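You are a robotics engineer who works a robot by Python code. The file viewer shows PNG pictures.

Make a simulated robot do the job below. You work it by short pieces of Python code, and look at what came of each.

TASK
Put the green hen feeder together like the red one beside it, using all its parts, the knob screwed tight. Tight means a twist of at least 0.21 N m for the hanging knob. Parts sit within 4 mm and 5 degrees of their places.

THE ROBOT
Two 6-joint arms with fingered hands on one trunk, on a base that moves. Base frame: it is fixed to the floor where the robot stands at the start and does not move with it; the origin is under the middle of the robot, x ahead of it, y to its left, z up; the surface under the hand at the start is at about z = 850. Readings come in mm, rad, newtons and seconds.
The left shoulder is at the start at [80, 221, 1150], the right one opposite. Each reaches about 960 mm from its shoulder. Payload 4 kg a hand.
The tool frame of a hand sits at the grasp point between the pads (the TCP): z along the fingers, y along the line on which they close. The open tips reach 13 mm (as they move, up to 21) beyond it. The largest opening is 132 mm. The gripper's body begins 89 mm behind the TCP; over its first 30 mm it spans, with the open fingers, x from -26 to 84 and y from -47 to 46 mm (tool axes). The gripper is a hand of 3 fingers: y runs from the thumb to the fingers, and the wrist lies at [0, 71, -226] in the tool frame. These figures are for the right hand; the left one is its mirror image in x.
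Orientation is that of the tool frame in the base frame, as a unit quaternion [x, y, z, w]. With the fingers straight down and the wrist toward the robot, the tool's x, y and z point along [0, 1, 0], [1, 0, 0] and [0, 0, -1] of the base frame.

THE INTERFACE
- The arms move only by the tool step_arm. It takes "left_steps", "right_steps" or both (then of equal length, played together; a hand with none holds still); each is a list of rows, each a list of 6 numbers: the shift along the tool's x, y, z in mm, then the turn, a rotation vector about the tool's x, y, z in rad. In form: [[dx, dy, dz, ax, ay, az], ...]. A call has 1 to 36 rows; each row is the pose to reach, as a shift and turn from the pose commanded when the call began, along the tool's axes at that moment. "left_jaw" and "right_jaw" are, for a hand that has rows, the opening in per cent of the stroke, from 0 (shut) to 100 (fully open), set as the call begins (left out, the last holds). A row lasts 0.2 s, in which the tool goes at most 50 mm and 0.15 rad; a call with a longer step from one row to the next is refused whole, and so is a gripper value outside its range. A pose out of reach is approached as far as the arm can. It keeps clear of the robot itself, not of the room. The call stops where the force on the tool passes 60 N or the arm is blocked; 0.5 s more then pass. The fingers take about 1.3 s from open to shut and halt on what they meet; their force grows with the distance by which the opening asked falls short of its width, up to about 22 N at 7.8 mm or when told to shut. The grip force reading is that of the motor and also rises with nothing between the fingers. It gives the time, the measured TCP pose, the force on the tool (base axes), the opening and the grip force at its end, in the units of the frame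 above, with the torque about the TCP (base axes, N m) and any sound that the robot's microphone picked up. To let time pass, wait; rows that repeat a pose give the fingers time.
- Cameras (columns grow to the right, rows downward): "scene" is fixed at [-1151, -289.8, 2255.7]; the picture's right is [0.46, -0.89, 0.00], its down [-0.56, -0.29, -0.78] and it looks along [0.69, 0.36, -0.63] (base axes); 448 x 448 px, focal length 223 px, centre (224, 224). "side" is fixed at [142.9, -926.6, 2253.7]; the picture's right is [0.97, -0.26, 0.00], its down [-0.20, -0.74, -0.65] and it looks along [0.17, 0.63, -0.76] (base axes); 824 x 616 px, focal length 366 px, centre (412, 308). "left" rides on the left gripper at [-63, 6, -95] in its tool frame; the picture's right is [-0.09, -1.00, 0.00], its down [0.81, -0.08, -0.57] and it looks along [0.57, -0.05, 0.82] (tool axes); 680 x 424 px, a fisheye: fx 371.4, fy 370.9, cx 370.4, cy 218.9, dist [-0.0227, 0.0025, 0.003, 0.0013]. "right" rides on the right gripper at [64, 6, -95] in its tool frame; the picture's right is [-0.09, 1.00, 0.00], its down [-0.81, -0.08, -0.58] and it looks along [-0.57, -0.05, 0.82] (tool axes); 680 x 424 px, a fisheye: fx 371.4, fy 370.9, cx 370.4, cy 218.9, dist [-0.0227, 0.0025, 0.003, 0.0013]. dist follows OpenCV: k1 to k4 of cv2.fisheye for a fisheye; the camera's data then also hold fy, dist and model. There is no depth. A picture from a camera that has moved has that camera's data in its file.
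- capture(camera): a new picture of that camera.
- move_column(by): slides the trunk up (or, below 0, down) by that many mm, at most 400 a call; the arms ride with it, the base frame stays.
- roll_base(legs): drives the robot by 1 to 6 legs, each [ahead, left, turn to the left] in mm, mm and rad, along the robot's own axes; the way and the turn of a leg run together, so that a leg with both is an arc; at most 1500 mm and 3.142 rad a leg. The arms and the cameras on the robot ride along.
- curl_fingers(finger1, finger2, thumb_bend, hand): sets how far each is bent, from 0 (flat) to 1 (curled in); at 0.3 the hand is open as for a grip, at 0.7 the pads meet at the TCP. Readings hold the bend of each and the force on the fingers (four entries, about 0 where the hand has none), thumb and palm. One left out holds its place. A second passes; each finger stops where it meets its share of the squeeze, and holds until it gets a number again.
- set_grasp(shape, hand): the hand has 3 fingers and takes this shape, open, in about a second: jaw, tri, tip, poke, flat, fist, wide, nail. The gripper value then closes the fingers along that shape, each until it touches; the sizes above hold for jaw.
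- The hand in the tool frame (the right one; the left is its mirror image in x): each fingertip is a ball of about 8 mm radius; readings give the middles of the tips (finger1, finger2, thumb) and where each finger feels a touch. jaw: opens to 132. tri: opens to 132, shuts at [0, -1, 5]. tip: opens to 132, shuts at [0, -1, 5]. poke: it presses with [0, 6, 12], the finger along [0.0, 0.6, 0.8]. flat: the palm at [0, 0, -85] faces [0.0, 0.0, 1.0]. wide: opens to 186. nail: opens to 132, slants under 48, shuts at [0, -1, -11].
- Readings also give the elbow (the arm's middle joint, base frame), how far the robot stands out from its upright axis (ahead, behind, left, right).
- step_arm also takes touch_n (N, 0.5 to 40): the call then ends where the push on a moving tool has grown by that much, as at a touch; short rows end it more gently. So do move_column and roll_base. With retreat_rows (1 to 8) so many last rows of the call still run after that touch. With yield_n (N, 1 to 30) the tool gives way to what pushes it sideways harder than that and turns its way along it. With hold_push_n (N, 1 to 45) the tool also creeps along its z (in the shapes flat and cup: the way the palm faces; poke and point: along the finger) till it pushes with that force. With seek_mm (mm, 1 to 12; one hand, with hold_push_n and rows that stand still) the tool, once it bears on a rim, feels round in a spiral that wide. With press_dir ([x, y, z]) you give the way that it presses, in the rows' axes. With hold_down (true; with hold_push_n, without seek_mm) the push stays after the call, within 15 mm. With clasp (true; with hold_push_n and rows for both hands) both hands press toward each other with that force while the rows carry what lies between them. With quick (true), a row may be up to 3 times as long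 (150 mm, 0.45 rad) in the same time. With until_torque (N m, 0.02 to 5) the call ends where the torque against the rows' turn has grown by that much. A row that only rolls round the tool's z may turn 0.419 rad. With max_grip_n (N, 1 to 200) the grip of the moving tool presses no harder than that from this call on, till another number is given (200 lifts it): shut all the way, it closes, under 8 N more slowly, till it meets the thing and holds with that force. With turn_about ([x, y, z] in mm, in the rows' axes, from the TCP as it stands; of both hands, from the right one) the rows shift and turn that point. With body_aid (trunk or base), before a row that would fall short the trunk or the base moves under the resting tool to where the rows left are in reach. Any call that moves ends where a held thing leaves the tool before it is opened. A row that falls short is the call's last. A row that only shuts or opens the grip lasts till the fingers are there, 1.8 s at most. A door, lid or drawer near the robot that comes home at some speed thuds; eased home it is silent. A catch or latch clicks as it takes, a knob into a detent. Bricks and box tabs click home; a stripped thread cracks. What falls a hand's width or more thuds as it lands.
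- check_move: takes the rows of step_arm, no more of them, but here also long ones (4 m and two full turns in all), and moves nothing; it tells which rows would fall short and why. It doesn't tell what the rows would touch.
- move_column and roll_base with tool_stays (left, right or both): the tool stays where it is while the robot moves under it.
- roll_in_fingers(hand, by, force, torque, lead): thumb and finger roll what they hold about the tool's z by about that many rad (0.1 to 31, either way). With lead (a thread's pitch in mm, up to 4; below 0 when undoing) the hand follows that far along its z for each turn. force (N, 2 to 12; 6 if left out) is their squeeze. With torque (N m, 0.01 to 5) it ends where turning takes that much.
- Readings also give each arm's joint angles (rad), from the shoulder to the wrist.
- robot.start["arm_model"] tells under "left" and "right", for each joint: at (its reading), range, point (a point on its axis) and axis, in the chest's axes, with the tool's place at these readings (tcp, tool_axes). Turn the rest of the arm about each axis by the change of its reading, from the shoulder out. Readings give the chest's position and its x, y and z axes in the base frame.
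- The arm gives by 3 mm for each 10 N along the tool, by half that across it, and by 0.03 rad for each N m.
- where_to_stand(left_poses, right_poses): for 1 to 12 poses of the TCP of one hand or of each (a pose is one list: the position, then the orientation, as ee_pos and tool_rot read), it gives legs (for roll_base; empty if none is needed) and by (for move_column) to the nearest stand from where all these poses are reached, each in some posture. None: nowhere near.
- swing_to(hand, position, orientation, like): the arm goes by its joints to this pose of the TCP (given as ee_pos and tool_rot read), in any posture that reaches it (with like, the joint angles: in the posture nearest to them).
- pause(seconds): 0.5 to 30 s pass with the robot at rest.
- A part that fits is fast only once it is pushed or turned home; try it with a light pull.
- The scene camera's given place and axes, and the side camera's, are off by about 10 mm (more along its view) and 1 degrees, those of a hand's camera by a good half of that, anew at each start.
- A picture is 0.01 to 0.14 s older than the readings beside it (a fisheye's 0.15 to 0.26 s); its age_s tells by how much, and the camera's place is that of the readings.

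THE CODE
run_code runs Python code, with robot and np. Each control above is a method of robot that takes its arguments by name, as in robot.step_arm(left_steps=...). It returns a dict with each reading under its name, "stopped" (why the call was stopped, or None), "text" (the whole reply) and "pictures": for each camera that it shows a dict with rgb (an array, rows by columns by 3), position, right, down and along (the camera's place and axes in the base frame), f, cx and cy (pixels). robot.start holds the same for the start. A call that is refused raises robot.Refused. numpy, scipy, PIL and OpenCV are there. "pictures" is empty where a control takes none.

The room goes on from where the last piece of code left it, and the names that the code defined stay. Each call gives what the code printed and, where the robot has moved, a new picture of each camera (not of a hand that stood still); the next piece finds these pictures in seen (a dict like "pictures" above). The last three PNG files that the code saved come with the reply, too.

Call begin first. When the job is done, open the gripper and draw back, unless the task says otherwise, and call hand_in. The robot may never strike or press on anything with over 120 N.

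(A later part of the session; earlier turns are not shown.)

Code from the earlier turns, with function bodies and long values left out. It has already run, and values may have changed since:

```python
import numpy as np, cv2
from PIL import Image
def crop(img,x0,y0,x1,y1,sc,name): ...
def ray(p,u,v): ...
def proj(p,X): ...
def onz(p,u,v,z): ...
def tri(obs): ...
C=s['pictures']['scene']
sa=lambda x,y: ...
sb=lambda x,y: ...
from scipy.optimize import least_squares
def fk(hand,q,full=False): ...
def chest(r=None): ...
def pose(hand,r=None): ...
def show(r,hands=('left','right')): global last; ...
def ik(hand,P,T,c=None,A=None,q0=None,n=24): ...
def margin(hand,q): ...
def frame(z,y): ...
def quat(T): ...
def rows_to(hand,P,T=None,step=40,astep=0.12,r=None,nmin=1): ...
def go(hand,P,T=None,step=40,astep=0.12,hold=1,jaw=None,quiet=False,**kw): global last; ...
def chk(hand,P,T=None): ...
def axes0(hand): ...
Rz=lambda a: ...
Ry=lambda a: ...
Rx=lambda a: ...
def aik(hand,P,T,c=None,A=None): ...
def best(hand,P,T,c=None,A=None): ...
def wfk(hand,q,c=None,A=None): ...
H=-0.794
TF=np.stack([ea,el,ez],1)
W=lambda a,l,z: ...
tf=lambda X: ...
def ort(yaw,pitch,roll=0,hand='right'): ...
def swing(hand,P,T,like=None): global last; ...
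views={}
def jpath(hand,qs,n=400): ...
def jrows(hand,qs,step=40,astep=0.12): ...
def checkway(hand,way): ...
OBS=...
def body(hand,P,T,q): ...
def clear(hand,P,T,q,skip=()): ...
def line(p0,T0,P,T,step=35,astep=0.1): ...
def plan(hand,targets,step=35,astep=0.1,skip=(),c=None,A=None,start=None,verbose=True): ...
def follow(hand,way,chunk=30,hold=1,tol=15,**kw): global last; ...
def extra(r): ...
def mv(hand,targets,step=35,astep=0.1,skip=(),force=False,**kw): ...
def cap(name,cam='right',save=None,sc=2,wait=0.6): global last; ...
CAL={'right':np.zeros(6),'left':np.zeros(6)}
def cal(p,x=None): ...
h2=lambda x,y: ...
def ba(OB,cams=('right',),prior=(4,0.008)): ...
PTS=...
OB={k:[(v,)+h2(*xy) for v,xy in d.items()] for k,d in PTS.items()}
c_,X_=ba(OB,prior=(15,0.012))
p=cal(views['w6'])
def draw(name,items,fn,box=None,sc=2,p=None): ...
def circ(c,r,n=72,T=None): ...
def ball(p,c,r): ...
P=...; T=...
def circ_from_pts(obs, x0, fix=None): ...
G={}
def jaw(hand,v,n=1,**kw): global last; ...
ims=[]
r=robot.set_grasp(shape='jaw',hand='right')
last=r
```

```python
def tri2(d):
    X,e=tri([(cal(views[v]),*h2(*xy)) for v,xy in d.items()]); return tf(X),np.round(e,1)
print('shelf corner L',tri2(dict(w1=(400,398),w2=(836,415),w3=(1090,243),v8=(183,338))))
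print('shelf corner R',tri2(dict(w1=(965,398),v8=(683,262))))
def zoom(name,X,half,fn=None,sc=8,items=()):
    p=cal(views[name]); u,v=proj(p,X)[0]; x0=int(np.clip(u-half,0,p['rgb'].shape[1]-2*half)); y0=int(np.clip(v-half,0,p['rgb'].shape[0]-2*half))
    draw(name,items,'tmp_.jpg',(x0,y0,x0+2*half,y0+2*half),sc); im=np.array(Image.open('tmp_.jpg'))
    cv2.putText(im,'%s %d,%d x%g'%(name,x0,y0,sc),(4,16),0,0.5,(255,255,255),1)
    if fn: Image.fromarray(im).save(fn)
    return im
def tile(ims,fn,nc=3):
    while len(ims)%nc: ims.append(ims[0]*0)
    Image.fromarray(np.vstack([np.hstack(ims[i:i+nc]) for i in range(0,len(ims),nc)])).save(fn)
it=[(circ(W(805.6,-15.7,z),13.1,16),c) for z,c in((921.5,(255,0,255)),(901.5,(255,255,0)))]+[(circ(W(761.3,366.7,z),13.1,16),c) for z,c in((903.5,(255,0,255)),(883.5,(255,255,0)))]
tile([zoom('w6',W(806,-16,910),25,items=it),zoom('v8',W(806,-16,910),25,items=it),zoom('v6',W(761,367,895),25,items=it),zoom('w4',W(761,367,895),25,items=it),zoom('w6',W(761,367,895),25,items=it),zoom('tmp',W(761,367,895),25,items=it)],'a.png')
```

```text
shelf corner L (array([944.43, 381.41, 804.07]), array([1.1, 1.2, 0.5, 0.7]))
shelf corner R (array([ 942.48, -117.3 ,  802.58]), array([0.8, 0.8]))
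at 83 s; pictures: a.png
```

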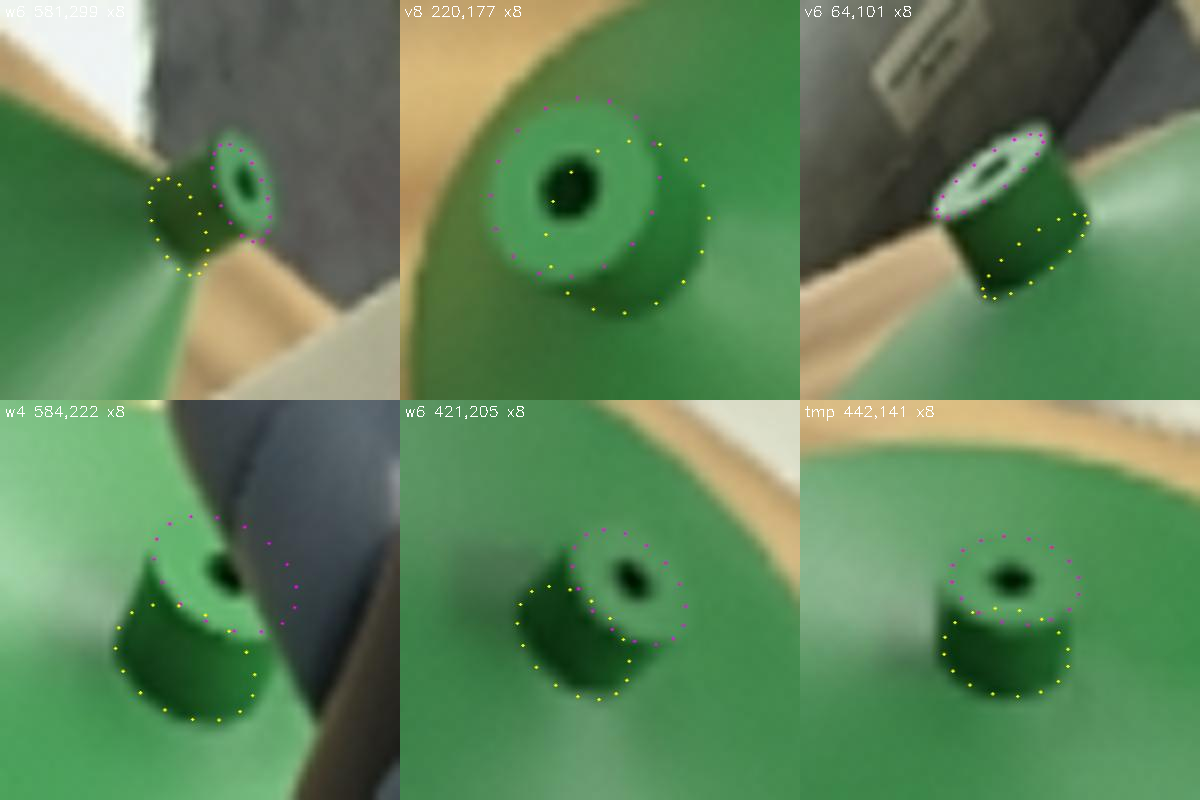

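```python
def body(hand,P,T,q,c=None,A=None):
    _,_,pts=wfk(hand,q,c,A); sph=[]
    def seg(a,b,r,n,nm):
        for t in np.linspace(0,1,n): sph.append((a+(b-a)*t,r,nm))
    seg(pts[1],pts[3],62,6,'upper'); seg(pts[3],pts[5],58,8,'fore')
    sx=1 if hand=='right' else -1
    L=lambda x,y,z:P+T@np.array([sx*x,y,z])
    seg(pts[5],L(0,20,-165),45,3,'wrist'); seg(L(0,-20,-112),L(0,20,-112),30,3,'palm'); sph.append((L(62,3,-92),26,'cam'))
    return sph
def clear(hand,P,T,q,skip=(),c=None,A=None):
    out=(1e9,None,None)
    for X,r_,nm in body(hand,P,T,q,c,A):
        a,l,z=tf(X); ds={}
        for k,(oa,ol,orad,z0,z1) in OBS.items():
            if k in skip: continue
            ds[k]=np.hypot(max(0,np.hypot(a-oa,l-ol)-orad),max(0,z-z1,z0-z))-r_
        ds['table']=np.linalg.norm([max(0,273-a,a-890),max(0,-385-l,l-717),max(0,z-850)])-r_
        ds['shelf']=np.linalg.norm([max(0,935-a),max(0,l-440,-125-l)])-r_
        k=min(ds,key=ds.get)
        if ds[k]<out[0]: out=(round(float(ds[k])),nm,k)
    return out
def stand(a,l,z,h=0): return W(a,l,z),TF@Rz(np.radians(h))
res=[]
for hand in('left','right'):
  for yaw in range(-180,180,15):
    T=ort(yaw,60,180,hand); P=W(806,-16,914)
    for a in (0,50,100):
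      for l in range(-200,351,50):
        for z in (1250,1350,1450):
            c,A=stand(a,l,z); q,m=best(hand,P,T,c,A)
            if m>0.2 and q[3]>0.55: res.append((clear(hand,P,T,q,('cone',),c,A),hand,yaw,a,l,z,round(m,2),q))
res.sort(key=lambda x:-x[0][0]); seen_=set()
for x in res:
    if (x[1],x[2]) in seen_: continue
    seen_.add((x[1],x[2])); print(x)
    if len(seen_)>12: break
```

```text
((11, 'cam', 'hop'), 'right', 60, 0, -150, 1250, 0.74, array([-0.45,  1.  ,  0.  ,  0.77, -0.38, -1.  , -1.9 ]))
((11, 'fore', 'hop'), 'right', 135, 100, 150, 1350, 0.56, array([ 0.11,  0.92,  0.  ,  0.62,  0.85, -1.45,  2.37]))
((6, 'fore', 'hop'), 'right', 120, 100, -150, 1350, 0.37, array([-0.34,  0.92,  0.  ,  0.63, -2.49,  0.95, -0.21]))
((4, 'fore', 'hop'), 'right', 150, 100, 150, 1250, 0.29, array([ 0.09,  1.09,  0.  ,  0.58,  0.85, -1.71,  2.31]))
((3, 'wrist', 'hop'), 'right', 75, 0, -100, 1350, 0.53, array([-0.33,  0.95,  0.  ,  0.56, -0.07, -0.67, -2.32]))
((2, 'fore', 'red'), 'right', 45, 50, -200, 1250, 0.76, array([-0.6 ,  0.94,  0.  ,  0.88, -0.64, -1.25, -1.54]))
((2, 'fore', 'hop'), 'right', 105, 0, 0, 1250, 0.31, array([-0.11,  1.09,  0.  ,  0.58, -2.56,  1.03, -0.09]))
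((1, 'wrist', 'hop'), 'left', 30, 100, -200, 1450, 0.29, array([-0.26,  0.62,  0.  ,  0.89, -0.82, -1.72, -0.62]))
((0, 'fore', 'red'), 'left', 15, 50, -200, 1450, 0.55, array([-0.22,  0.69,  0.  ,  0.76, -0.85, -1.46, -0.79]))
((-1, 'wrist', 'hop'), 'left', 45, 100, -200, 1450, 0.21, array([-0.27,  0.8 ,  0.  ,  0.56, -0.73, -1.8 , -0.33]))
((-2, 'wrist', 'hop'), 'right', 90, 0, 100, 1350, 0.25, array([ 0.01,  0.89,  0.  ,  0.68, -2.61,  0.88, -0.01]))
((-18, 'fore', 'red'), 'left', -120, 100, 200, 1250, 0.26, array([-0.45,  1.09,  0.  ,  0.58, -2.61,  0.99, -0.01]))
((-21, 'fore', 'red'), 'left', 0, 0, -200, 1250, 0.44, array([-0.17,  0.79,  0.  ,  1.16, -0.78, -1.57, -1.36]))
at 83 s; pictures: none, as the robot has not moved
```

```python
def scan(P,Tf,hands,yaws,As,Ls,Zs,skip,n=14):
    res=[]
    for hand in hands:
      for yaw in yaws:
        T=Tf(yaw,hand)
        for a in As:
          for l in Ls:
            for z in Zs:
                c,A=stand(a,l,z); q,m=best(hand,P,T,c,A)
                if m>0.15 and q[3]>0.45: res.append((clear(hand,P,T,q,skip,c,A),hand,yaw,a,l,z,round(m,2),q))
    res.sort(key=lambda x:-x[0][0]); seen_=set()
    for x in res:
        if (x[1],x[2]) in seen_: continue
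        seen_.add((x[1],x[2])); print(x)
        if len(seen_)>=n: break
scan(W(806,-16,914),lambda y,h:ort(y,90,0,h),('left','right'),range(-180,180,15),(50,100,140),range(-100,401,50),(1400,1480,1560),('cone',))
```

```text
((56, 'fore', 'hop'), 'right', -45, 140, -50, 1560, 0.45, array([-0.36,  0.71,  0.  ,  0.48,  0.49, -0.59,  2.39]))
((51, 'cam', 'shelf'), 'right', -30, 100, -50, 1480, 0.49, array([-0.32,  0.82,  0.  ,  0.53,  0.6 , -0.88,  2.13]))
((44, 'cam', 'shelf'), 'right', -15, 100, -100, 1400, 0.59, array([-0.37,  0.89,  0.  ,  0.63,  0.61, -1.14,  2.05]))
((42, 'cam', 'shelf'), 'right', 15, 100, 0, 1400, 0.48, array([-0.21,  0.94,  0.  ,  0.53,  0.7 , -1.53,  1.47]))
((41, 'cam', 'shelf'), 'right', 0, 100, -50, 1400, 0.59, array([-0.29,  0.89,  0.  ,  0.62,  0.69, -1.34,  1.75]))
((36, 'fore', 'shelf'), 'right', 30, 100, 100, 1400, 0.26, array([-0.07,  0.98,  0.  ,  0.46,  0.63, -1.75,  1.13]))
((34, 'fore', 'red'), 'right', -60, 140, 0, 1560, 0.21, array([-0.31,  0.57,  0.  ,  0.73,  0.23, -0.63,  2.79]))
((29, 'fore', 'red'), 'right', -75, 140, -50, 1560, 0.17, array([-0.43,  0.67,  0.  ,  0.55, -0.21, -0.54, -2.84]))
((21, 'fore', 'redknob'), 'left', -180, 140, -100, 1480, 0.4, array([-0.34,  0.82,  0.  ,  0.53, -0.66, -1.61, -1.17]))
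((21, 'fore', 'shelf'), 'right', 45, 140, 0, 1400, 0.15, array([-0.24,  0.91,  0.  ,  0.59,  0.61, -1.86,  1.09]))
((19, 'fore', 'red'), 'right', -90, 140, -50, 1560, 0.43, array([-0.46,  0.72,  0.  ,  0.46, -0.53, -0.6 , -2.33]))
((18, 'fore', 'red'), 'left', 135, 140, -100, 1560, 0.54, array([-0.33,  0.66,  0.  ,  0.57, -0.75, -1.02, -1.69]))
((12, 'fore', 'redknob'), 'right', 150, 140, 200, 1480, 0.26, array([-0.11,  0.85,  0.  ,  0.47, -0.56, -1.75, -0.92]))
((11, 'fore', 'red'), 'left', 150, 100, -100, 1480, 0.47, array([-0.32,  0.83,  0.  ,  0.51, -0.73, -1.26, -1.57]))
at 83 s; pictures: none, as the robot has not moved
```

```python
print('leg foot near right',tf(onz(C,*sb(467,885),0)),' far right',tf(onz(C,*sb(700,800),0)))
print('bar end',tf(onz(C,*sb(505,835),170)),tf(onz(C,*sb(715,765),170)))
for z in (150,220):
    print(z,[np.round(onz(C,*sb(x,y),z)).tolist() for x,y in [(112,720),(135,775),(280,843),(330,830),(392,690),(375,640),(160,620)]])
r=robot.capture(camera='scene'); crop(r['pictures']['scene']['rgb'],190,190,390,360,6,'a.png')
r=robot.capture(camera='side'); crop(r['pictures']['side']['rgb'],270,300,470,520,5,'b.png')
```

```text
leg foot near right [ 302.26 -347.85    0.  ]  far right [ 838.65 -342.96    0.  ]
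bar end [ 345.99 -342.9   170.  ] [ 803.46 -346.53  170.  ]
150 [[-126.0, 260.0, 150.0], [-204.0, 168.0, 150.0], [-195.0, -125.0, 150.0], [-131.0, -199.0, 150.0], [196.0, -219.0, 150.0], [292.0, -153.0, 150.0], [125.0, 274.0, 150.0]]
220 [[-160.0, 241.0, 220.0], [-236.0, 153.0, 220.0], [-227.0, -131.0, 220.0], [-165.0, -202.0, 220.0], [151.0, -222.0, 220.0], [244.0, -158.0, 220.0], [82.0, 255.0, 220.0]]
at 83 s; pictures: a.png, b.png
```

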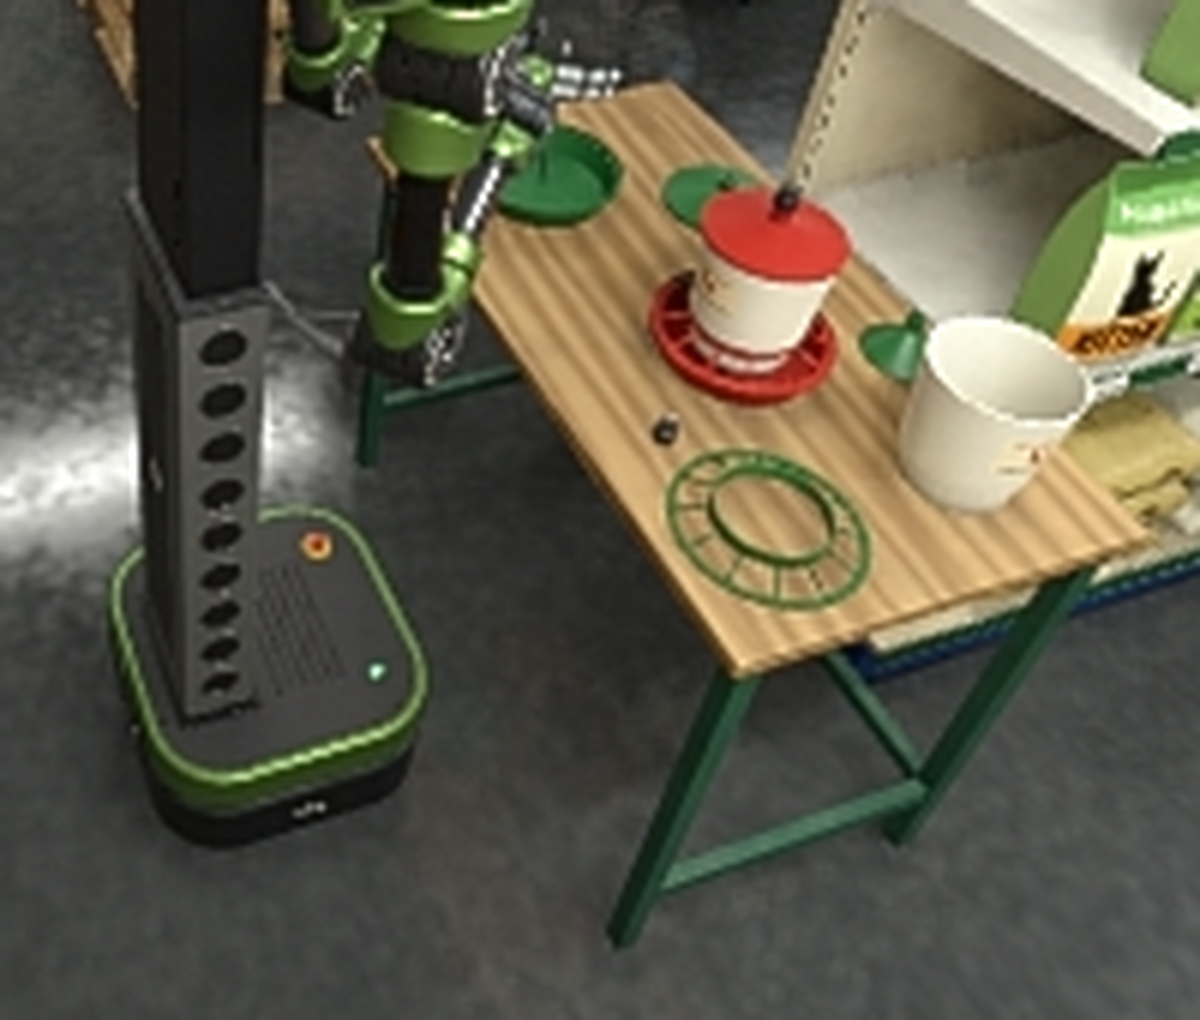

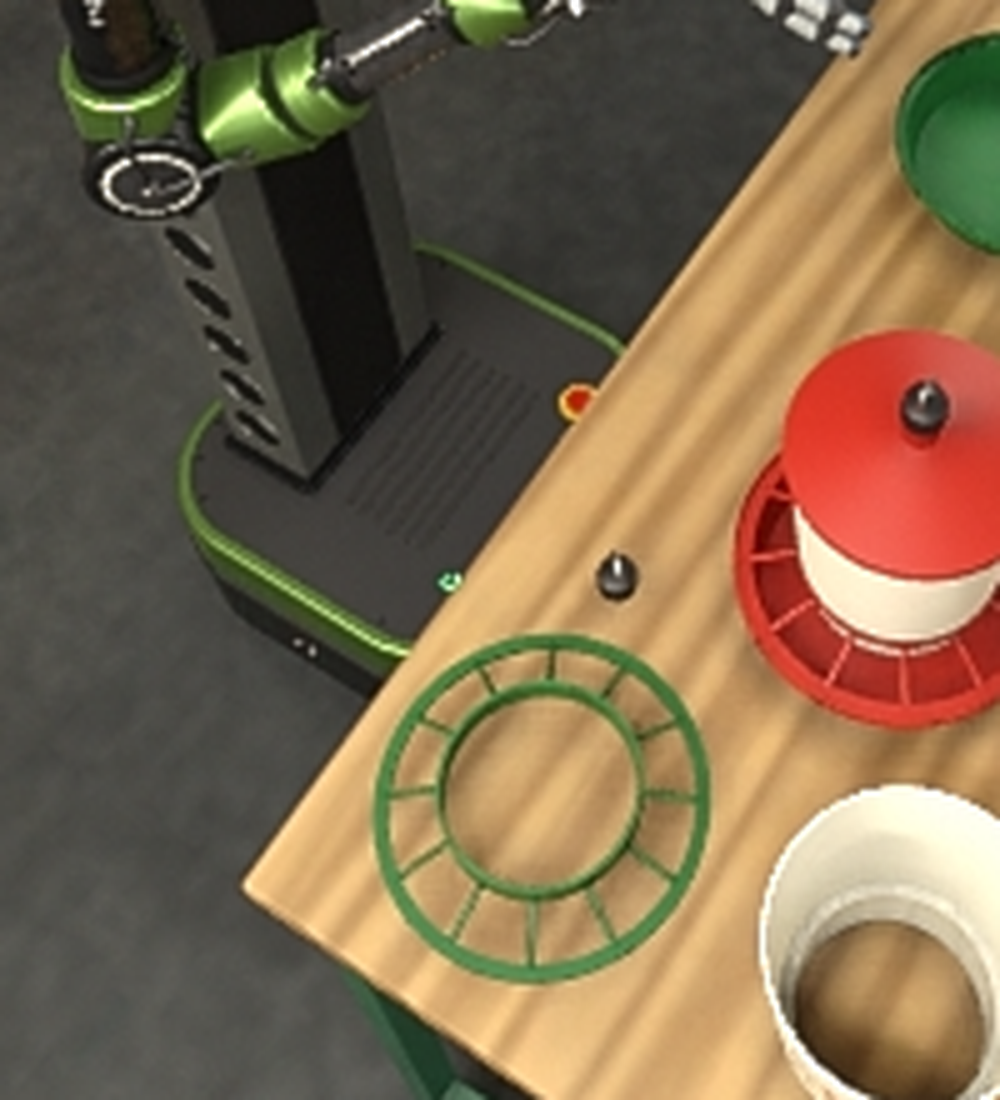

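```python
def plan(hand,targets,step=35,astep=0.1,skip=(),c=None,A=None,start=None,verbose=True,minclear=25):
    p0,T0=pose(hand); q=np.array(last[hand+'_joint angles'])
    if start is not None: p0,T0,q=start
    way=[]; ok=True; mm=9; cl=(1e9,); jump=0
    for P,T in targets:
        T=T0 if T is None else T; P=np.array(P,float)
        for p,t in line(p0,T0,P,T,step,astep):
            o=aik(hand,p,t,c,A)
            if not o: ok=False; mm=-9; way.append((p,t,q)); continue
            qn=min(o,key=lambda z:np.abs(z-q).sum()); jump=max(jump,np.abs(qn-q).max()); q=qn
            mm=min(mm,margin(hand,q)); way.append((p,t,q))
            k=clear(hand,p,t,q,skip,c,A)
            if k[0]<cl[0]: cl=k
        p0,T0=P,T
    ok=ok and mm>0.02 and jump<0.8 and cl[0]>minclear
    if verbose: print('plan',hand,'n',len(way),'ok',ok,'margin %.2f jump %.2f'%(mm,jump),'clear',cl,'q',q)
    return way,ok
def mv(hand,targets,step=35,astep=0.1,skip=(),force=False,minclear=25,**kw):
    way,ok=plan(hand,targets,step,astep,skip,minclear=minclear)
    if not ok and not force: raise RuntimeError('plan not ok')
    t=checkway(hand,way)
    if not t.startswith('every row'):
        print(t); raise RuntimeError('check_move')
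    return follow(hand,way,**kw)
def jmv(hand,qs,minclear=40,skip=(),step=35,astep=0.1):
    way=jrows(hand,qs,step,astep)
    cl=min((clear(hand,p,T,q,skip) for p,T,q in way),key=lambda k:k[0]); zmin=min(p[2] for p,T,q in way)
    print('jmv n',len(way),'clear',cl,'min tcp z',round(zmin),'end',tf(way[-1][0]))
    if cl[0]<minclear: raise RuntimeError('clearance')
    return follow(hand,way,chunk=20)
mv('right',[(W(420,200,1330),ort(10,25)),(W(520,-100,1330),ort(0,30))])
q,m=best('left',W(440,600,1260),ort(-40,30,0,'left')); print(q,m)
jmv('left',[[0.7,0.2,0,2.0,0.9,-1.3,1.0],q])
cap('l1','left',save='a.png')
```

```text
plan right n 15 ok True margin 0.04 jump 0.12 clear (241, 'palm', 'redknob') q [ 0.41  0.31  0.    2.23  1.04 -1.69  1.37]
t 86.7 stopped None base [77.5, 214.3, -0.792] chest z 1527.4
  right [293.6, -441.1, 1331.8] [0.8, -0.333, 0.461, 0.194] F [0.0, 0.6, 0.3] T [0.0, 0.02, -0.02] w 131.8 g 0.1 q [0.417, 0.314, 0.0, 2.234, 1.042, -1.696, 1.374]
[ 0.79  0.46  0.    1.71  1.6  -2.35  0.83] -0.3401726667760938
jmv n 31 clear (181, 'cam', 'rod') min tcp z 1212 end [ 439.87  599.34 1260.13]
t 93.0 stopped None base [77.5, 214.3, -0.792] chest z 1527.4
  left [786.5, 84.7, 1242.6] [0.455, 0.738, -0.263, 0.423] F [0.0, -0.2, -0.1] T [0.01, -0.01, 0.03] w 131.8 g 0.1 q [0.763, 0.372, 0.0, 1.812, 1.379, -2.011, 0.871]
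['left hand out of reach, approached as far as the arm can: row 7 (row 7: joint 5 at its end (1 is at the shoulder); short by 8.0 mm and 0.07 rad)', "left joints allow a turn about the tool's z of: [0.0, -2.269]"]
Traceback (most recent call last):
  File "code30", line 34, in <module>
    jmv('left',[[0.7,0.2,0,2.0,0.9,-1.3,1.0],q])
    ~~~^^^^^^^^^^^^^^^^^^^^^^^^^^^^^^^^^^^^^^^^^
  File "code30", line 31, in jmv
    return follow(hand,way,chunk=20)
  File "code17", line 17, in follow
    raise RuntimeError('move ended short by %.1f'%err)
RuntimeError: move ended short by 57.9
at 93 s; pictures: scene, right, left, side
```

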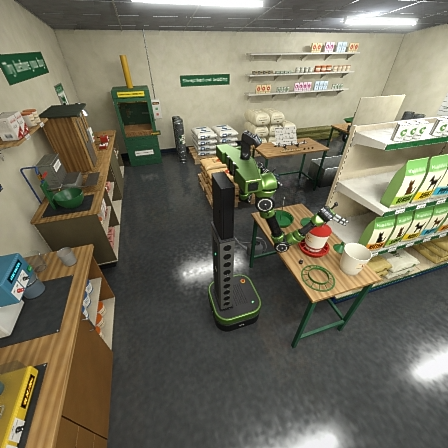

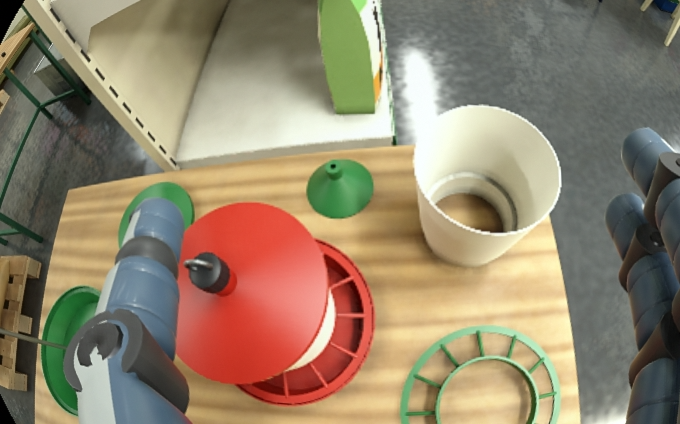

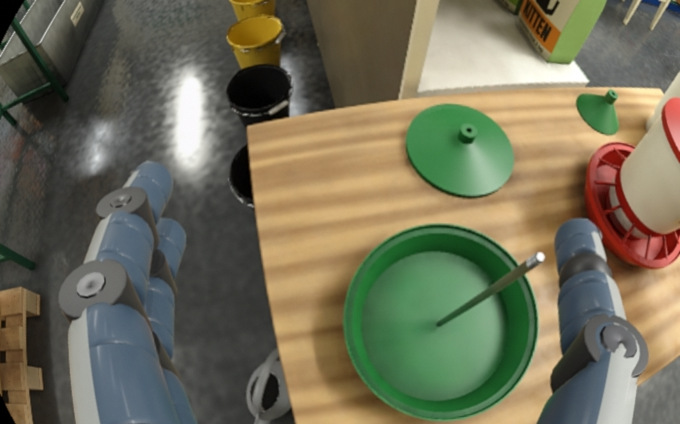

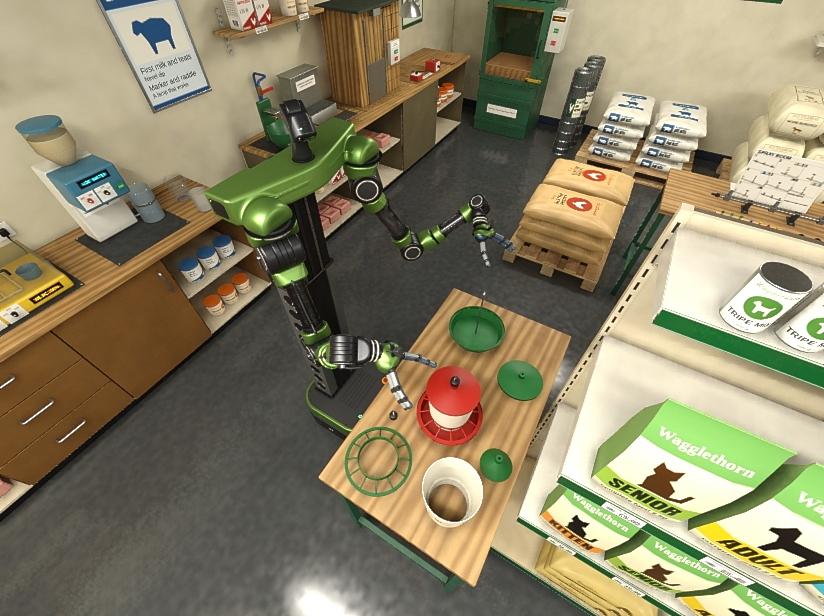

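```python
_jmv=jmv
def jmv(hand,qs,**k):
    assert min(margin(hand,q) for q in qs)>0.03,'joint limit'
    return _jmv(hand,qs,**k)
cap('l1','left',save='a.png'); cap('r1','right')
mv('left',[(W(480,560,1240),ort(-5,22,0,'left')),(W(400,510,1160),ort(0,5,0,'left'))],force=True); cap('l2','left',save='b.png')
mv('left',[(W(440,400,1220),ort(25,20,30,'left'))]); cap('l3','left',save='c.png')
```

```text
plan left n 7 ok True margin 0.11 jump 0.18 clear (151, 'palm', 'rod') q [ 0.69 -0.35  0.    2.08  1.48 -1.4   0.23]
t 96.8 stopped None base [77.5, 214.3, -0.792] chest z 1528.8
  left [643.6, 73.2, 1161.6] [0.284, 0.679, -0.262, 0.624] F [-0.5, 0.5, -0.6] T [0.04, 0.0, 0.0] w 131.8 g 0.0 q [0.696, -0.353, 0.0, 2.084, 1.482, -1.407, 0.227]
plan left n 7 ok True margin 0.14 jump 0.25 clear (168, 'palm', 'rod') q [-0.19 -0.2   0.    2.42  0.1  -1.25  1.3 ]
t 99.7 stopped None base [77.5, 214.3, -0.792] chest z 1528.8
  left [593.7, -32.4, 1219.4] [0.35, 0.741, 0.049, 0.572] F [-0.2, 0.6, -0.7] T [-0.01, -0.01, -0.02] w 131.8 g 0.1 q [-0.194, -0.209, 0.0, 2.429, 0.096, -1.253, 1.306]
at 100 s; pictures: scene, left, side, a.png, b.png, c.png
```

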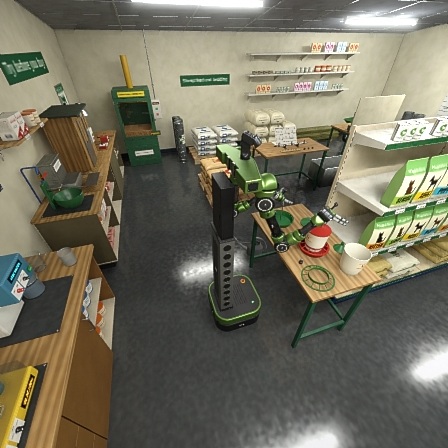

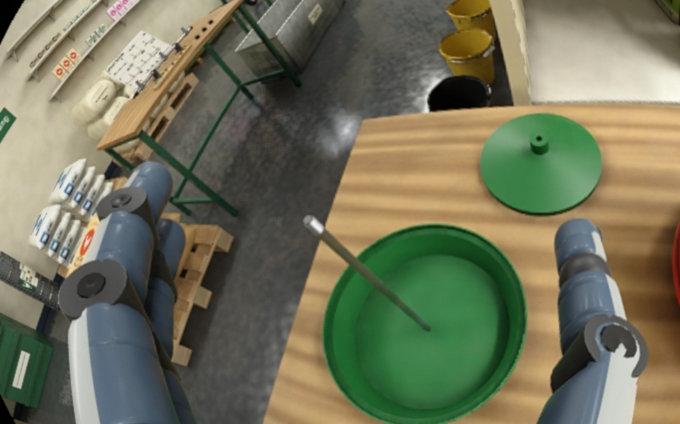

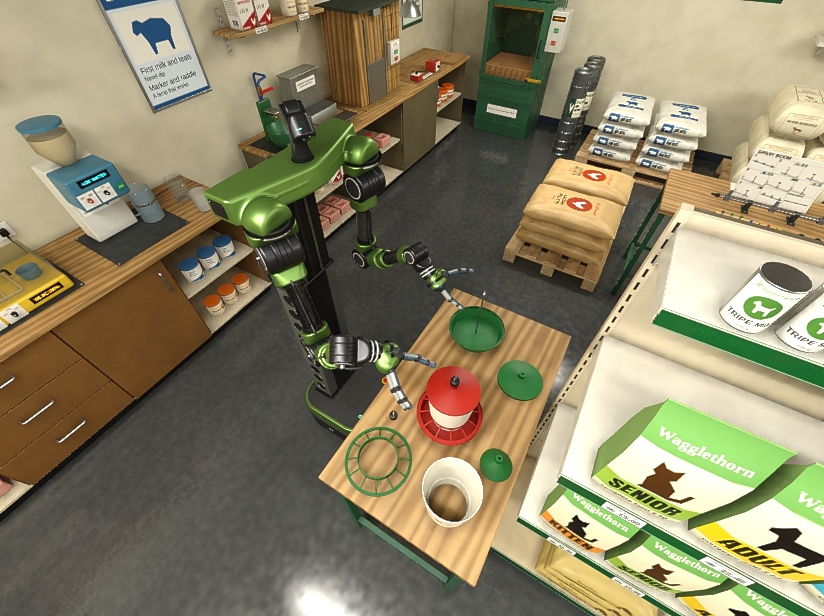

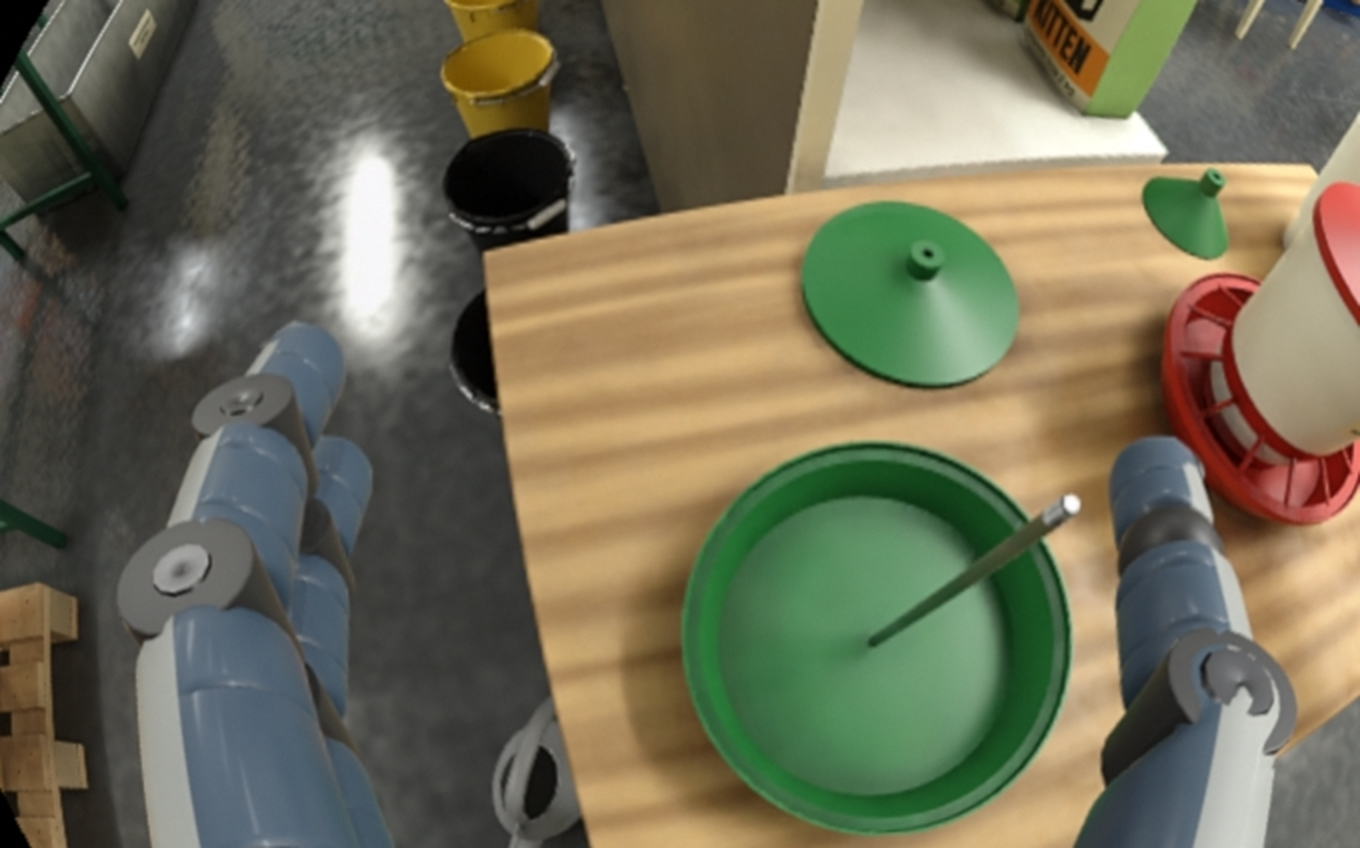

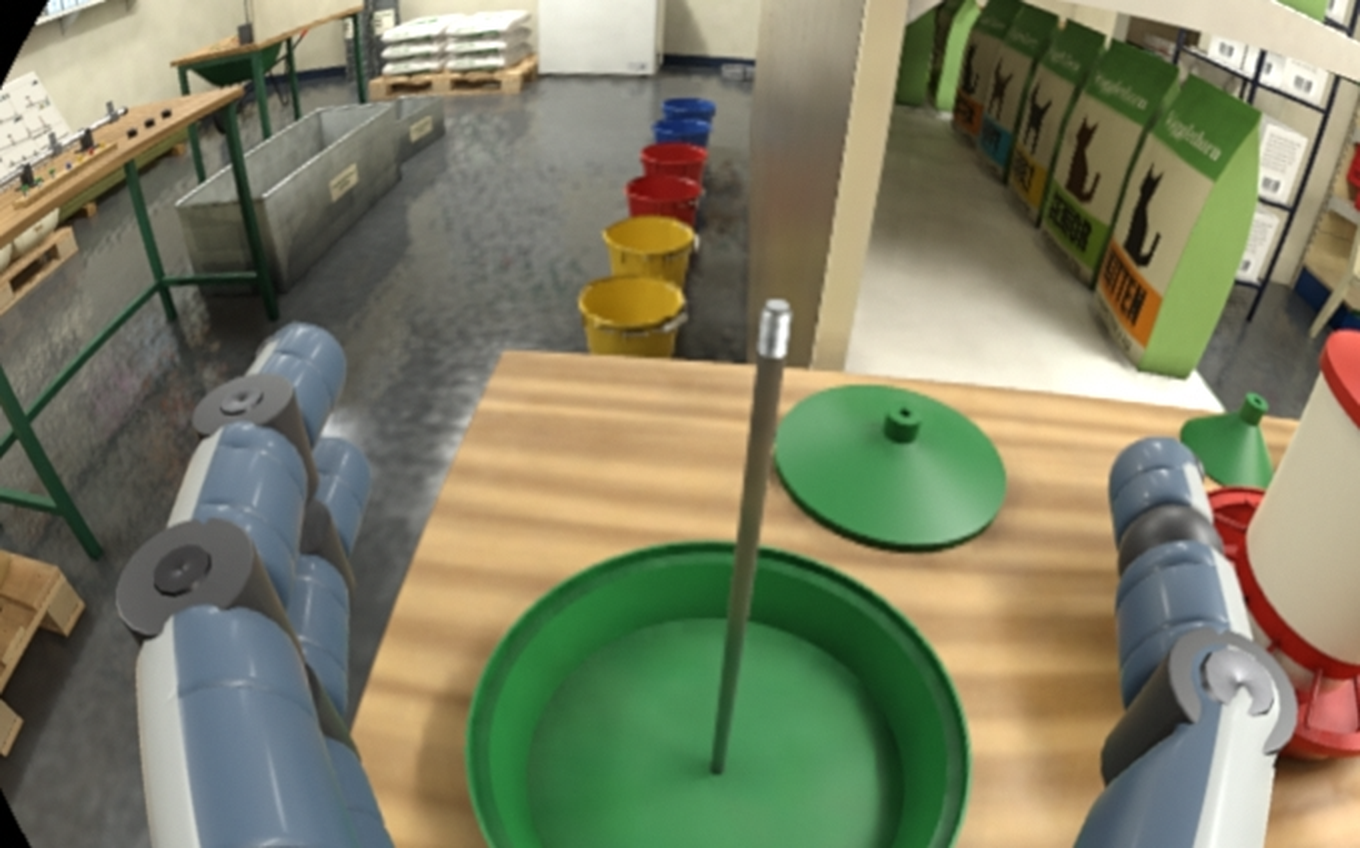

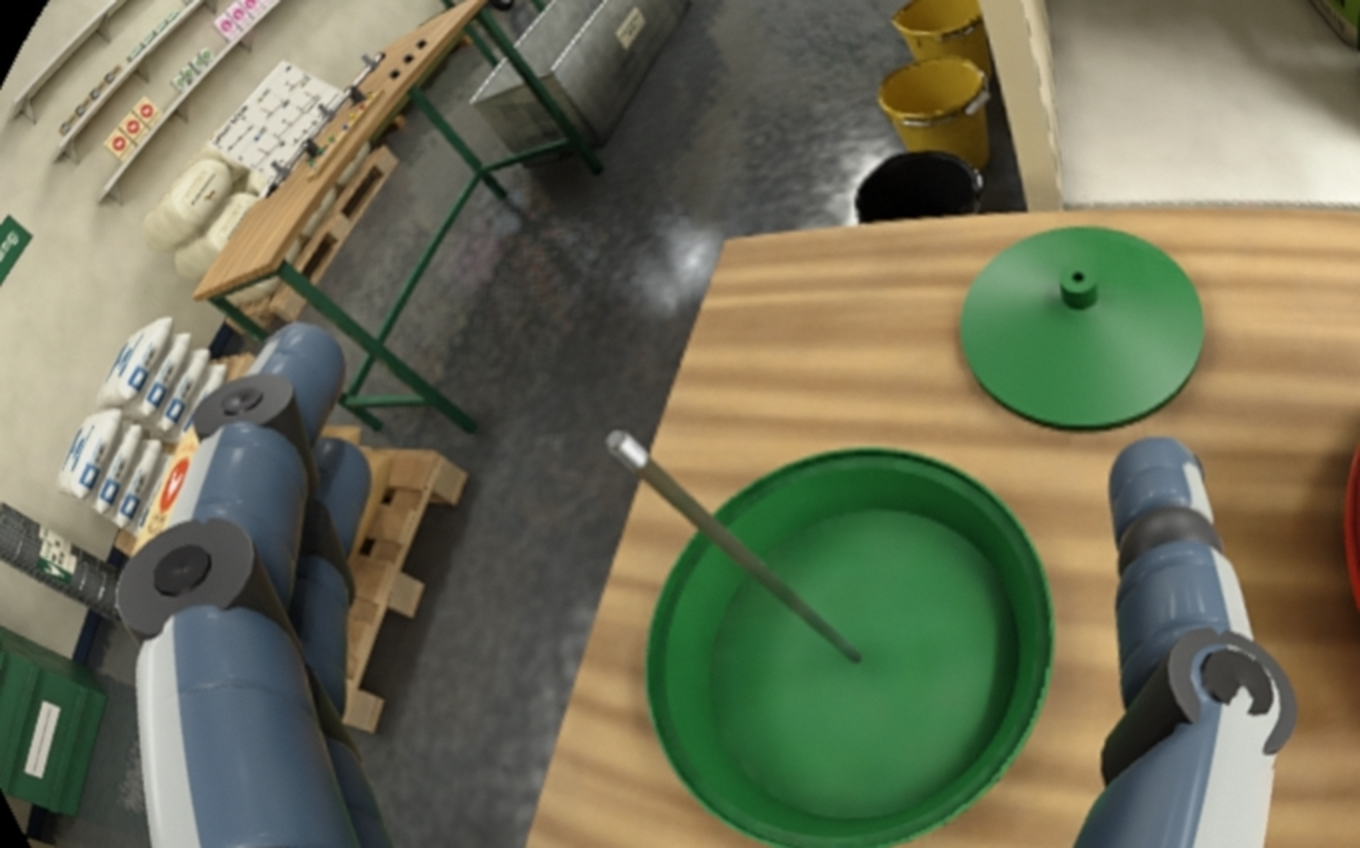

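```python
PTS['rodtop'].update(l1=(1072,504),l2=(777,306),l3=(617,440))
PTS['rodbase'].update(l1=(872,642),l2=(717,770),l3=(857,658))
PTS['lidhub'].update(l1=(927,253),l2=(904,412),l3=(1078,277))
PTS['conehub'].update(l1=(1216,176),l2=(1257,401))
PTS['cornerFL'].update(l1=(483,252),l2=(502,350),l3=(725,239))
PTS['leg'].update(l1=(63,545),l2=(97,556),l3=(473,430))
PTS['pallet'].update(l3=(375,733))
OB={k:[(v,)+h2(*xy) for v,xy in d.items()] for k,d in PTS.items()}
c_,X_=ba(OB,cams=('right','left'),prior=(15,0.012))
CAL.update(c_)
for k in X_: print(k,tf(X_[k]),[(v,np.round(proj(cal(views[v]),X_[k])[0]-[u,w],1).tolist()) for v,u,w in OB[k]])
it=[(circ(W(571,74,z),r_,60),(255,255,0)) for z,r_ in((902,128.5),(1090,96))]+[(circ(W(711,-224,1052),91.5,60),(255,0,255))]
draw('r1',it,'a.png')
```

```text
cal [('right', array([-9.35, -4.38, 21.12]), array([-0.55,  0.24,  0.11])), ('left', array([  0.51, -11.78,   2.57]), array([-0.16, -0.54,  0.68]))] rms px 0.5911417442108671
rodtop [ 493.32  499.43 1139.17] [('w2', [1.0, 0.2]), ('w3', [-0.4, -1.9]), ('w4', [-1.0, -0.4]), ('w5', [0.0, -0.2]), ('w6', [0.9, 2.7]), ('l1', [-0.0, -0.3]), ('l2', [-0.4, -0.3]), ('l3', [0.7, 1.4])]
rodbase [493.18 499.59 851.76] [('w2', [1.5, 0.5]), ('w3', [0.2, -0.4]), ('w4', [-0.5, -0.9]), ('w5', [-0.3, 0.5]), ('w6', [-0.2, -0.0]), ('l1', [0.4, -0.1]), ('l2', [-0.5, -0.4]), ('l3', [0.5, 0.3])]
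lidhub [762.08 366.66 903.62] [('v6', [-1.0, 0.7]), ('v8', [-0.3, -1.2]), ('w2', [1.1, 0.4]), ('w3', [0.1, 0.0]), ('w6', [0.1, 0.6]), ('w4', [-0.1, -0.5]), ('l1', [0.3, -0.5]), ('l2', [-0.3, 0.1]), ('l3', [-0.3, 0.4])]
conehub [806.18 -15.59 921.53] [('v8', [0.1, -0.3]), ('w1', [-0.0, 0.7]), ('w6', [-0.4, -0.3]), ('l1', [0.7, -0.3]), ('l2', [-0.3, -0.0])]
cornerFL [890.62 716.81 849.1 ] [('w1', [-1.1, -0.0]), ('w2', [0.3, 0.6]), ('w3', [0.3, -0.8]), ('w4', [-0.1, -0.4]), ('w5', [0.3, 0.3]), ('w6', [-0.1, 0.3]), ('l1', [-0.3, -0.4]), ('l2', [-0.1, -0.0]), ('l3', [0.2, 0.8])]
cornerNL [273.22 716.54 849.34] [('w5', [-0.0, 0.7]), ('w6', [0.0, -0.4])]
leg [1143.79 2083.63    6.5 ] [('w2', [0.0, 0.8]), ('w3', [0.3, -1.1]), ('w4', [0.2, -0.2]), ('w5', [-0.2, 0.4]), ('w6', [-0.3, -0.5]), ('l1', [0.2, -0.8]), ('l2', [-0.4, 0.6]), ('l3', [0.1, 0.3])]
pallet [ 200.43 2020.9    10.34] [('w2', [0.0, 0.5]), ('w3', [0.0, -0.9]), ('w5', [0.3, 0.6]), ('l3', [-0.4, -0.2])]
pallet2 [ 546.9  2021.02    6.94] [('w2', [0.1, 0.3]), ('w3', [-0.3, -0.4]), ('w4', [0.2, -0.0]), ('w6', [-0.1, 0.1])]
at 100 s; pictures: a.png
```

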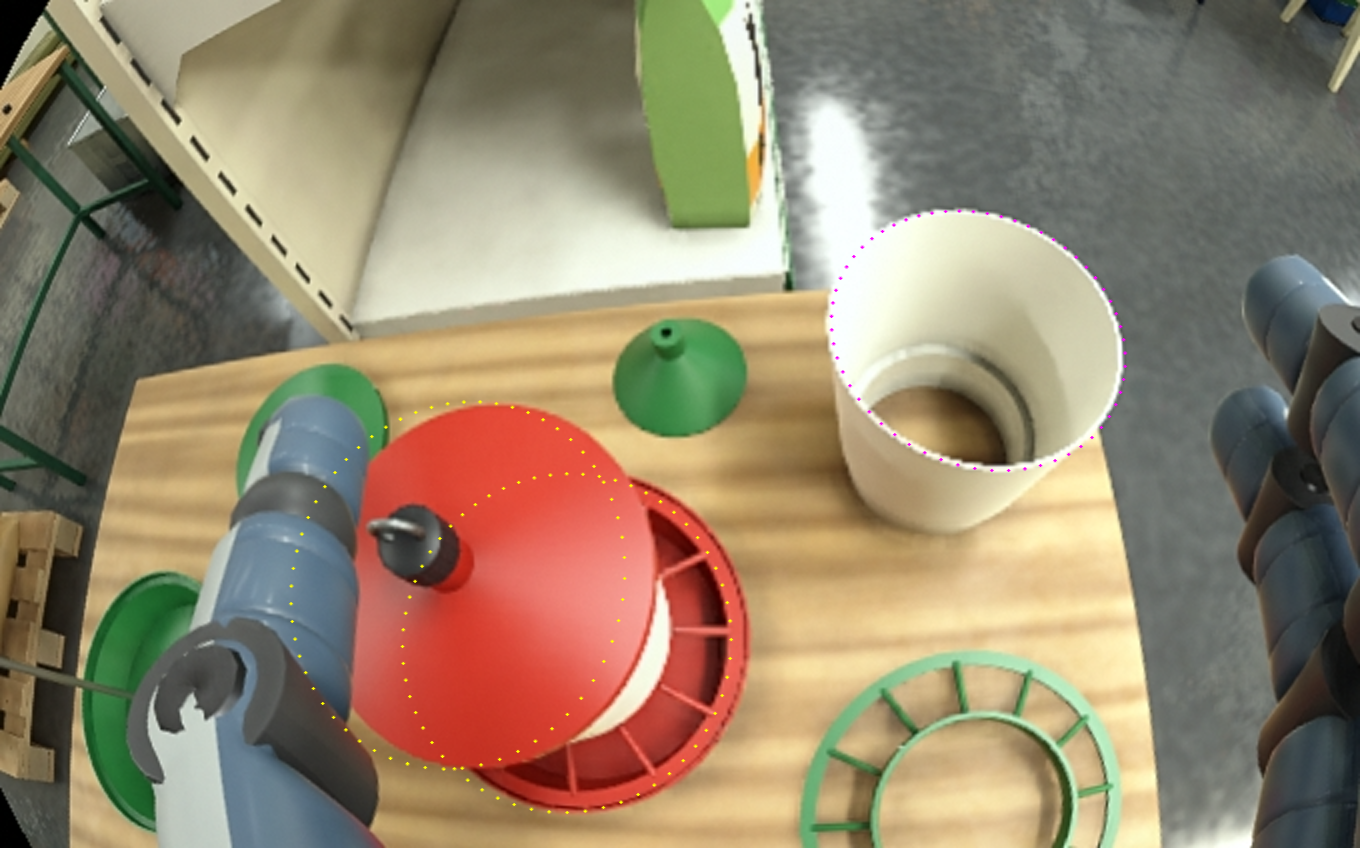

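```python
G['redpan']=circ_from_pts([('r1',[(749,640),(580,810),(640,478),(700,750)]),('v6',[(276,400),(816,255),(700,153)]),('w1',[(720,704),(535,825),(925,845)]),('w3',[(1088,845),(1265,625)]),('l1',[(1162,370),(1225,273),(1300,525)])],[571,60,902,128.5],{3:128.5})
print(G['redpan']); ra,rl=G['redpan'][0][:2]
G['redlid']=circ_from_pts([('r1',[(495,404),(655,570),(445,768)]),('w1',[(660,796)]),('w2',[(1090,826)])],[ra,rl,1090,96],{3:96}); print(G['redlid'])
G['redknobtop']=circ_from_pts([('r1',[(377,540),(410,504),(444,542),(412,578)])],[ra,rl,1150,17],{0:ra,1:rl}); print(G['redknobtop'])
G['hoptop']=circ_from_pts([('v8',[(647,530),(908,257),(1171,525),(915,788)]),('w1',[(1138,665),(1225,487),(1250,838)]),('r1',[(826,315),(960,209),(1124,355),(1010,471)])],[713,-217,1030,95]); print(G['hoptop']); ha,hl=G['hoptop'][0][:2]
print('neck bottom',circ_from_pts([('v6',[(990,197),(900,178),(1060,185)]),('v8',[(753,560),(862,452),(973,560),(865,671)])],[ha,hl,850,68],{2:850}))
print('shoulder',circ_from_pts([('v6',[(1005,135),(880,105),(1075,124)])],[ha,hl,885,76],{0:ha,1:hl}))
print('red shoulder',circ_from_pts([('v6',[(430,349),(560,325),(660,255)])],[ra,rl,930,76],{0:ra,1:rl}))
print('red neck bottom',circ_from_pts([('v6',[(490,421),(600,392),(670,325)])],[ra,rl,890,69],{0:ra,1:rl}))
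G['knobtop']=circ_from_pts([('v7',[(469,645),(508,604),(548,645),(510,686)]),('v6',[(850,650),(903,600),(953,645),(900,693)])],[380,-48,872,17]); print(G['knobtop'])
ka,kl=G['knobtop'][0][:2]
it=[(circ(W(ka,kl,z),G['knobtop'][0][3],20),c) for z,c in((850,(255,255,0)),(G['knobtop'][0][2],(255,0,255)))]+[(np.array([W(ka,kl,z) for z in range(850,911,10)]),(0,255,255))]
it+=[(circ(W(ra,rl,z),G['redknobtop'][0][3],20),c) for z,c in((G['redknobtop'][0][2]-22,(255,255,0)),(G['redknobtop'][0][2],(255,0,255)))]
tile([zoom('v6',W(ka,kl,870),40,sc=5,items=it),zoom('v7',W(ka,kl,870),40,sc=5,items=it),zoom('r1',W(ra,rl,1150),40,sc=5,items=it)],'a.png')
```

```text
(array([573.01,  61.49, 898.41, 128.5 ]), np.float64(2.31))
(array([ 581.83,   85.53, 1038.02,   96.  ]), np.float64(15.46))
(array([ 573.01,   61.49, 1143.32,   17.04]), np.float64(0.59))
(array([ 711.68, -223.55, 1051.97,   91.84]), np.float64(0.9))
neck bottom (array([ 711.81, -223.27,  850.  ,   66.24]), np.float64(0.74))
shoulder (array([ 711.68, -223.55,  899.12,   73.74]), np.float64(0.73))
red shoulder (array([573.01,  61.49, 923.53,  73.2 ]), np.float64(1.1))
red neck bottom (array([573.01,  61.49, 878.91,  66.62]), np.float64(0.12))
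(array([382.14, -51.  , 867.42,  16.7 ]), np.float64(0.83))
at 100 s; pictures: a.png
```

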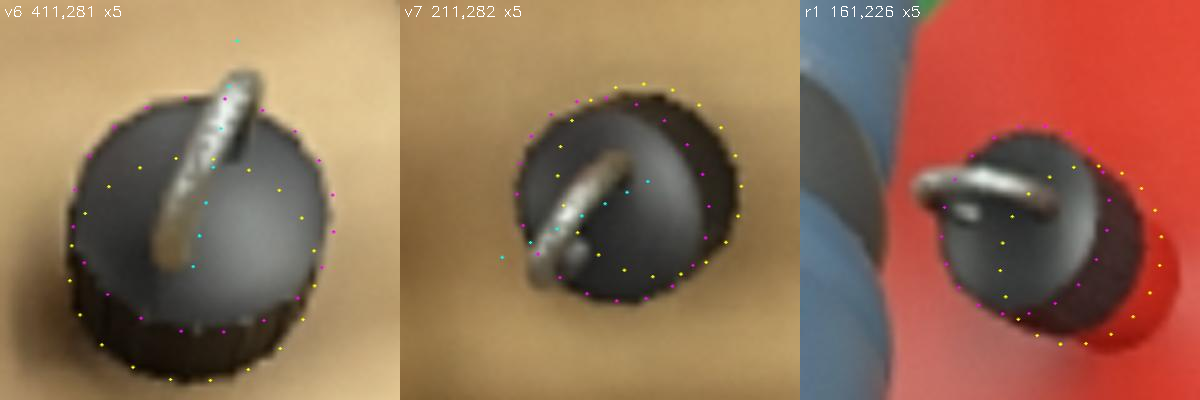

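```python
OBS.update(red=(573,61,98,850,1105),redknob=(573,61,18,850,1175),redpan=(573,61,130,850,903),hop=(712,-224,93,850,1053),knob=(382,-51,17,850,900))
QPARK=[1.25,0.25,0,2.2,0.6,-1.2,1.2]
mv('left',[(W(430,450,1290),ort(25,20,15,'left'))],force=True)
jmv('left',[QPARK])
def base_now():
    x,y,h=last['robot x, y, heading']; return tf([x,y,0])[:2],h-H
def stand_clear(a,l,z,h=0,skip=(),n=8):
    (a0,l0),h0=base_now(); z0=last['chest position'][2]; out={}
    for hand in('left','right'):
        q=last[hand+'_joint angles']; ks=[]
        for t in np.linspace(0,1,n):
            c,A=stand(a0+(a-a0)*t,l0+(l-l0)*t,z0+(z-z0)*t,np.degrees(h0)+(h-np.degrees(h0))*t); P,T,_=wfk(hand,q,c,A)
            ks.append(clear(hand,P,T,q,skip,c,A))
        out[hand]=(min(ks,key=lambda k:k[0]),tf(P).round())
    return out
def drive(a,l,h=0,minclear=40,skip=(),**kw):
    global last
    sc=stand_clear(a,l,last['chest position'][2],h,skip); print(sc)
    assert min(v[0][0] for v in sc.values())>minclear
    (a0,l0),h0=base_now(); d=Rz(-h0)[:2,:2]@np.array([a-a0,l-l0]); dh=np.radians(h)-h0
    legs=[[float(d[0]),float(d[1]),0.]] if np.linalg.norm(d)>1 else []
    if abs(dh)>0.03: legs.append([0,0,float(dh)])
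    r=robot.roll_base(legs=legs,**kw); show(r); print(base_now(),extra(r)); return r
def column(z,minclear=30,skip=(),**kw):
    (a0,l0),h0=base_now(); sc=stand_clear(a0,l0,z,np.degrees(h0),skip); print(sc)
    assert min(v[0][0] for v in sc.values())>minclear
    r=robot.move_column(by=float(z-last['chest position'][2]),**kw); show(r); print(extra(r)); return r
drive(110,-30)
```

```text
plan left n 3 ok False margin -0.01 jump 0.08 clear (208, 'palm', 'rod') q [ 0.02 -0.15  0.    2.57  0.32 -1.31  1.38]
left hand would fall short: row 3 (row 3: joint 3 at its end (1 is at the shoulder); short by 11.0 mm and 0.035 rad; the last pose is in reach with the trunk moved by 50.0 mm; with body_aid the robot looks for a place from which the rows are in reach)
left fingertips at the last pose, as now bent (base frame): [[661.0, 68.0, 1317.0], [655.0, 76.0, 1295.0], [594.0, -58.0, 1271.0]]
Traceback (most recent call last):
  File "code34", line 4, in <module>
    mv('left',[(W(430,450,1290),ort(25,20,15,'left'))],force=True)
    ~~^^^^^^^^^^^^^^^^^^^^^^^^^^^^^^^^^^^^^^^^^^^^^^^^^^^^^^^^^^^^
  File "code30", line 24, in mv
    print(t); raise RuntimeError('check_move')
              ^^^^^^^^^^^^^^^^^^^^^^^^^^^^^^^^
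RuntimeError: check_move
at 100 s; pictures: scene, side
```

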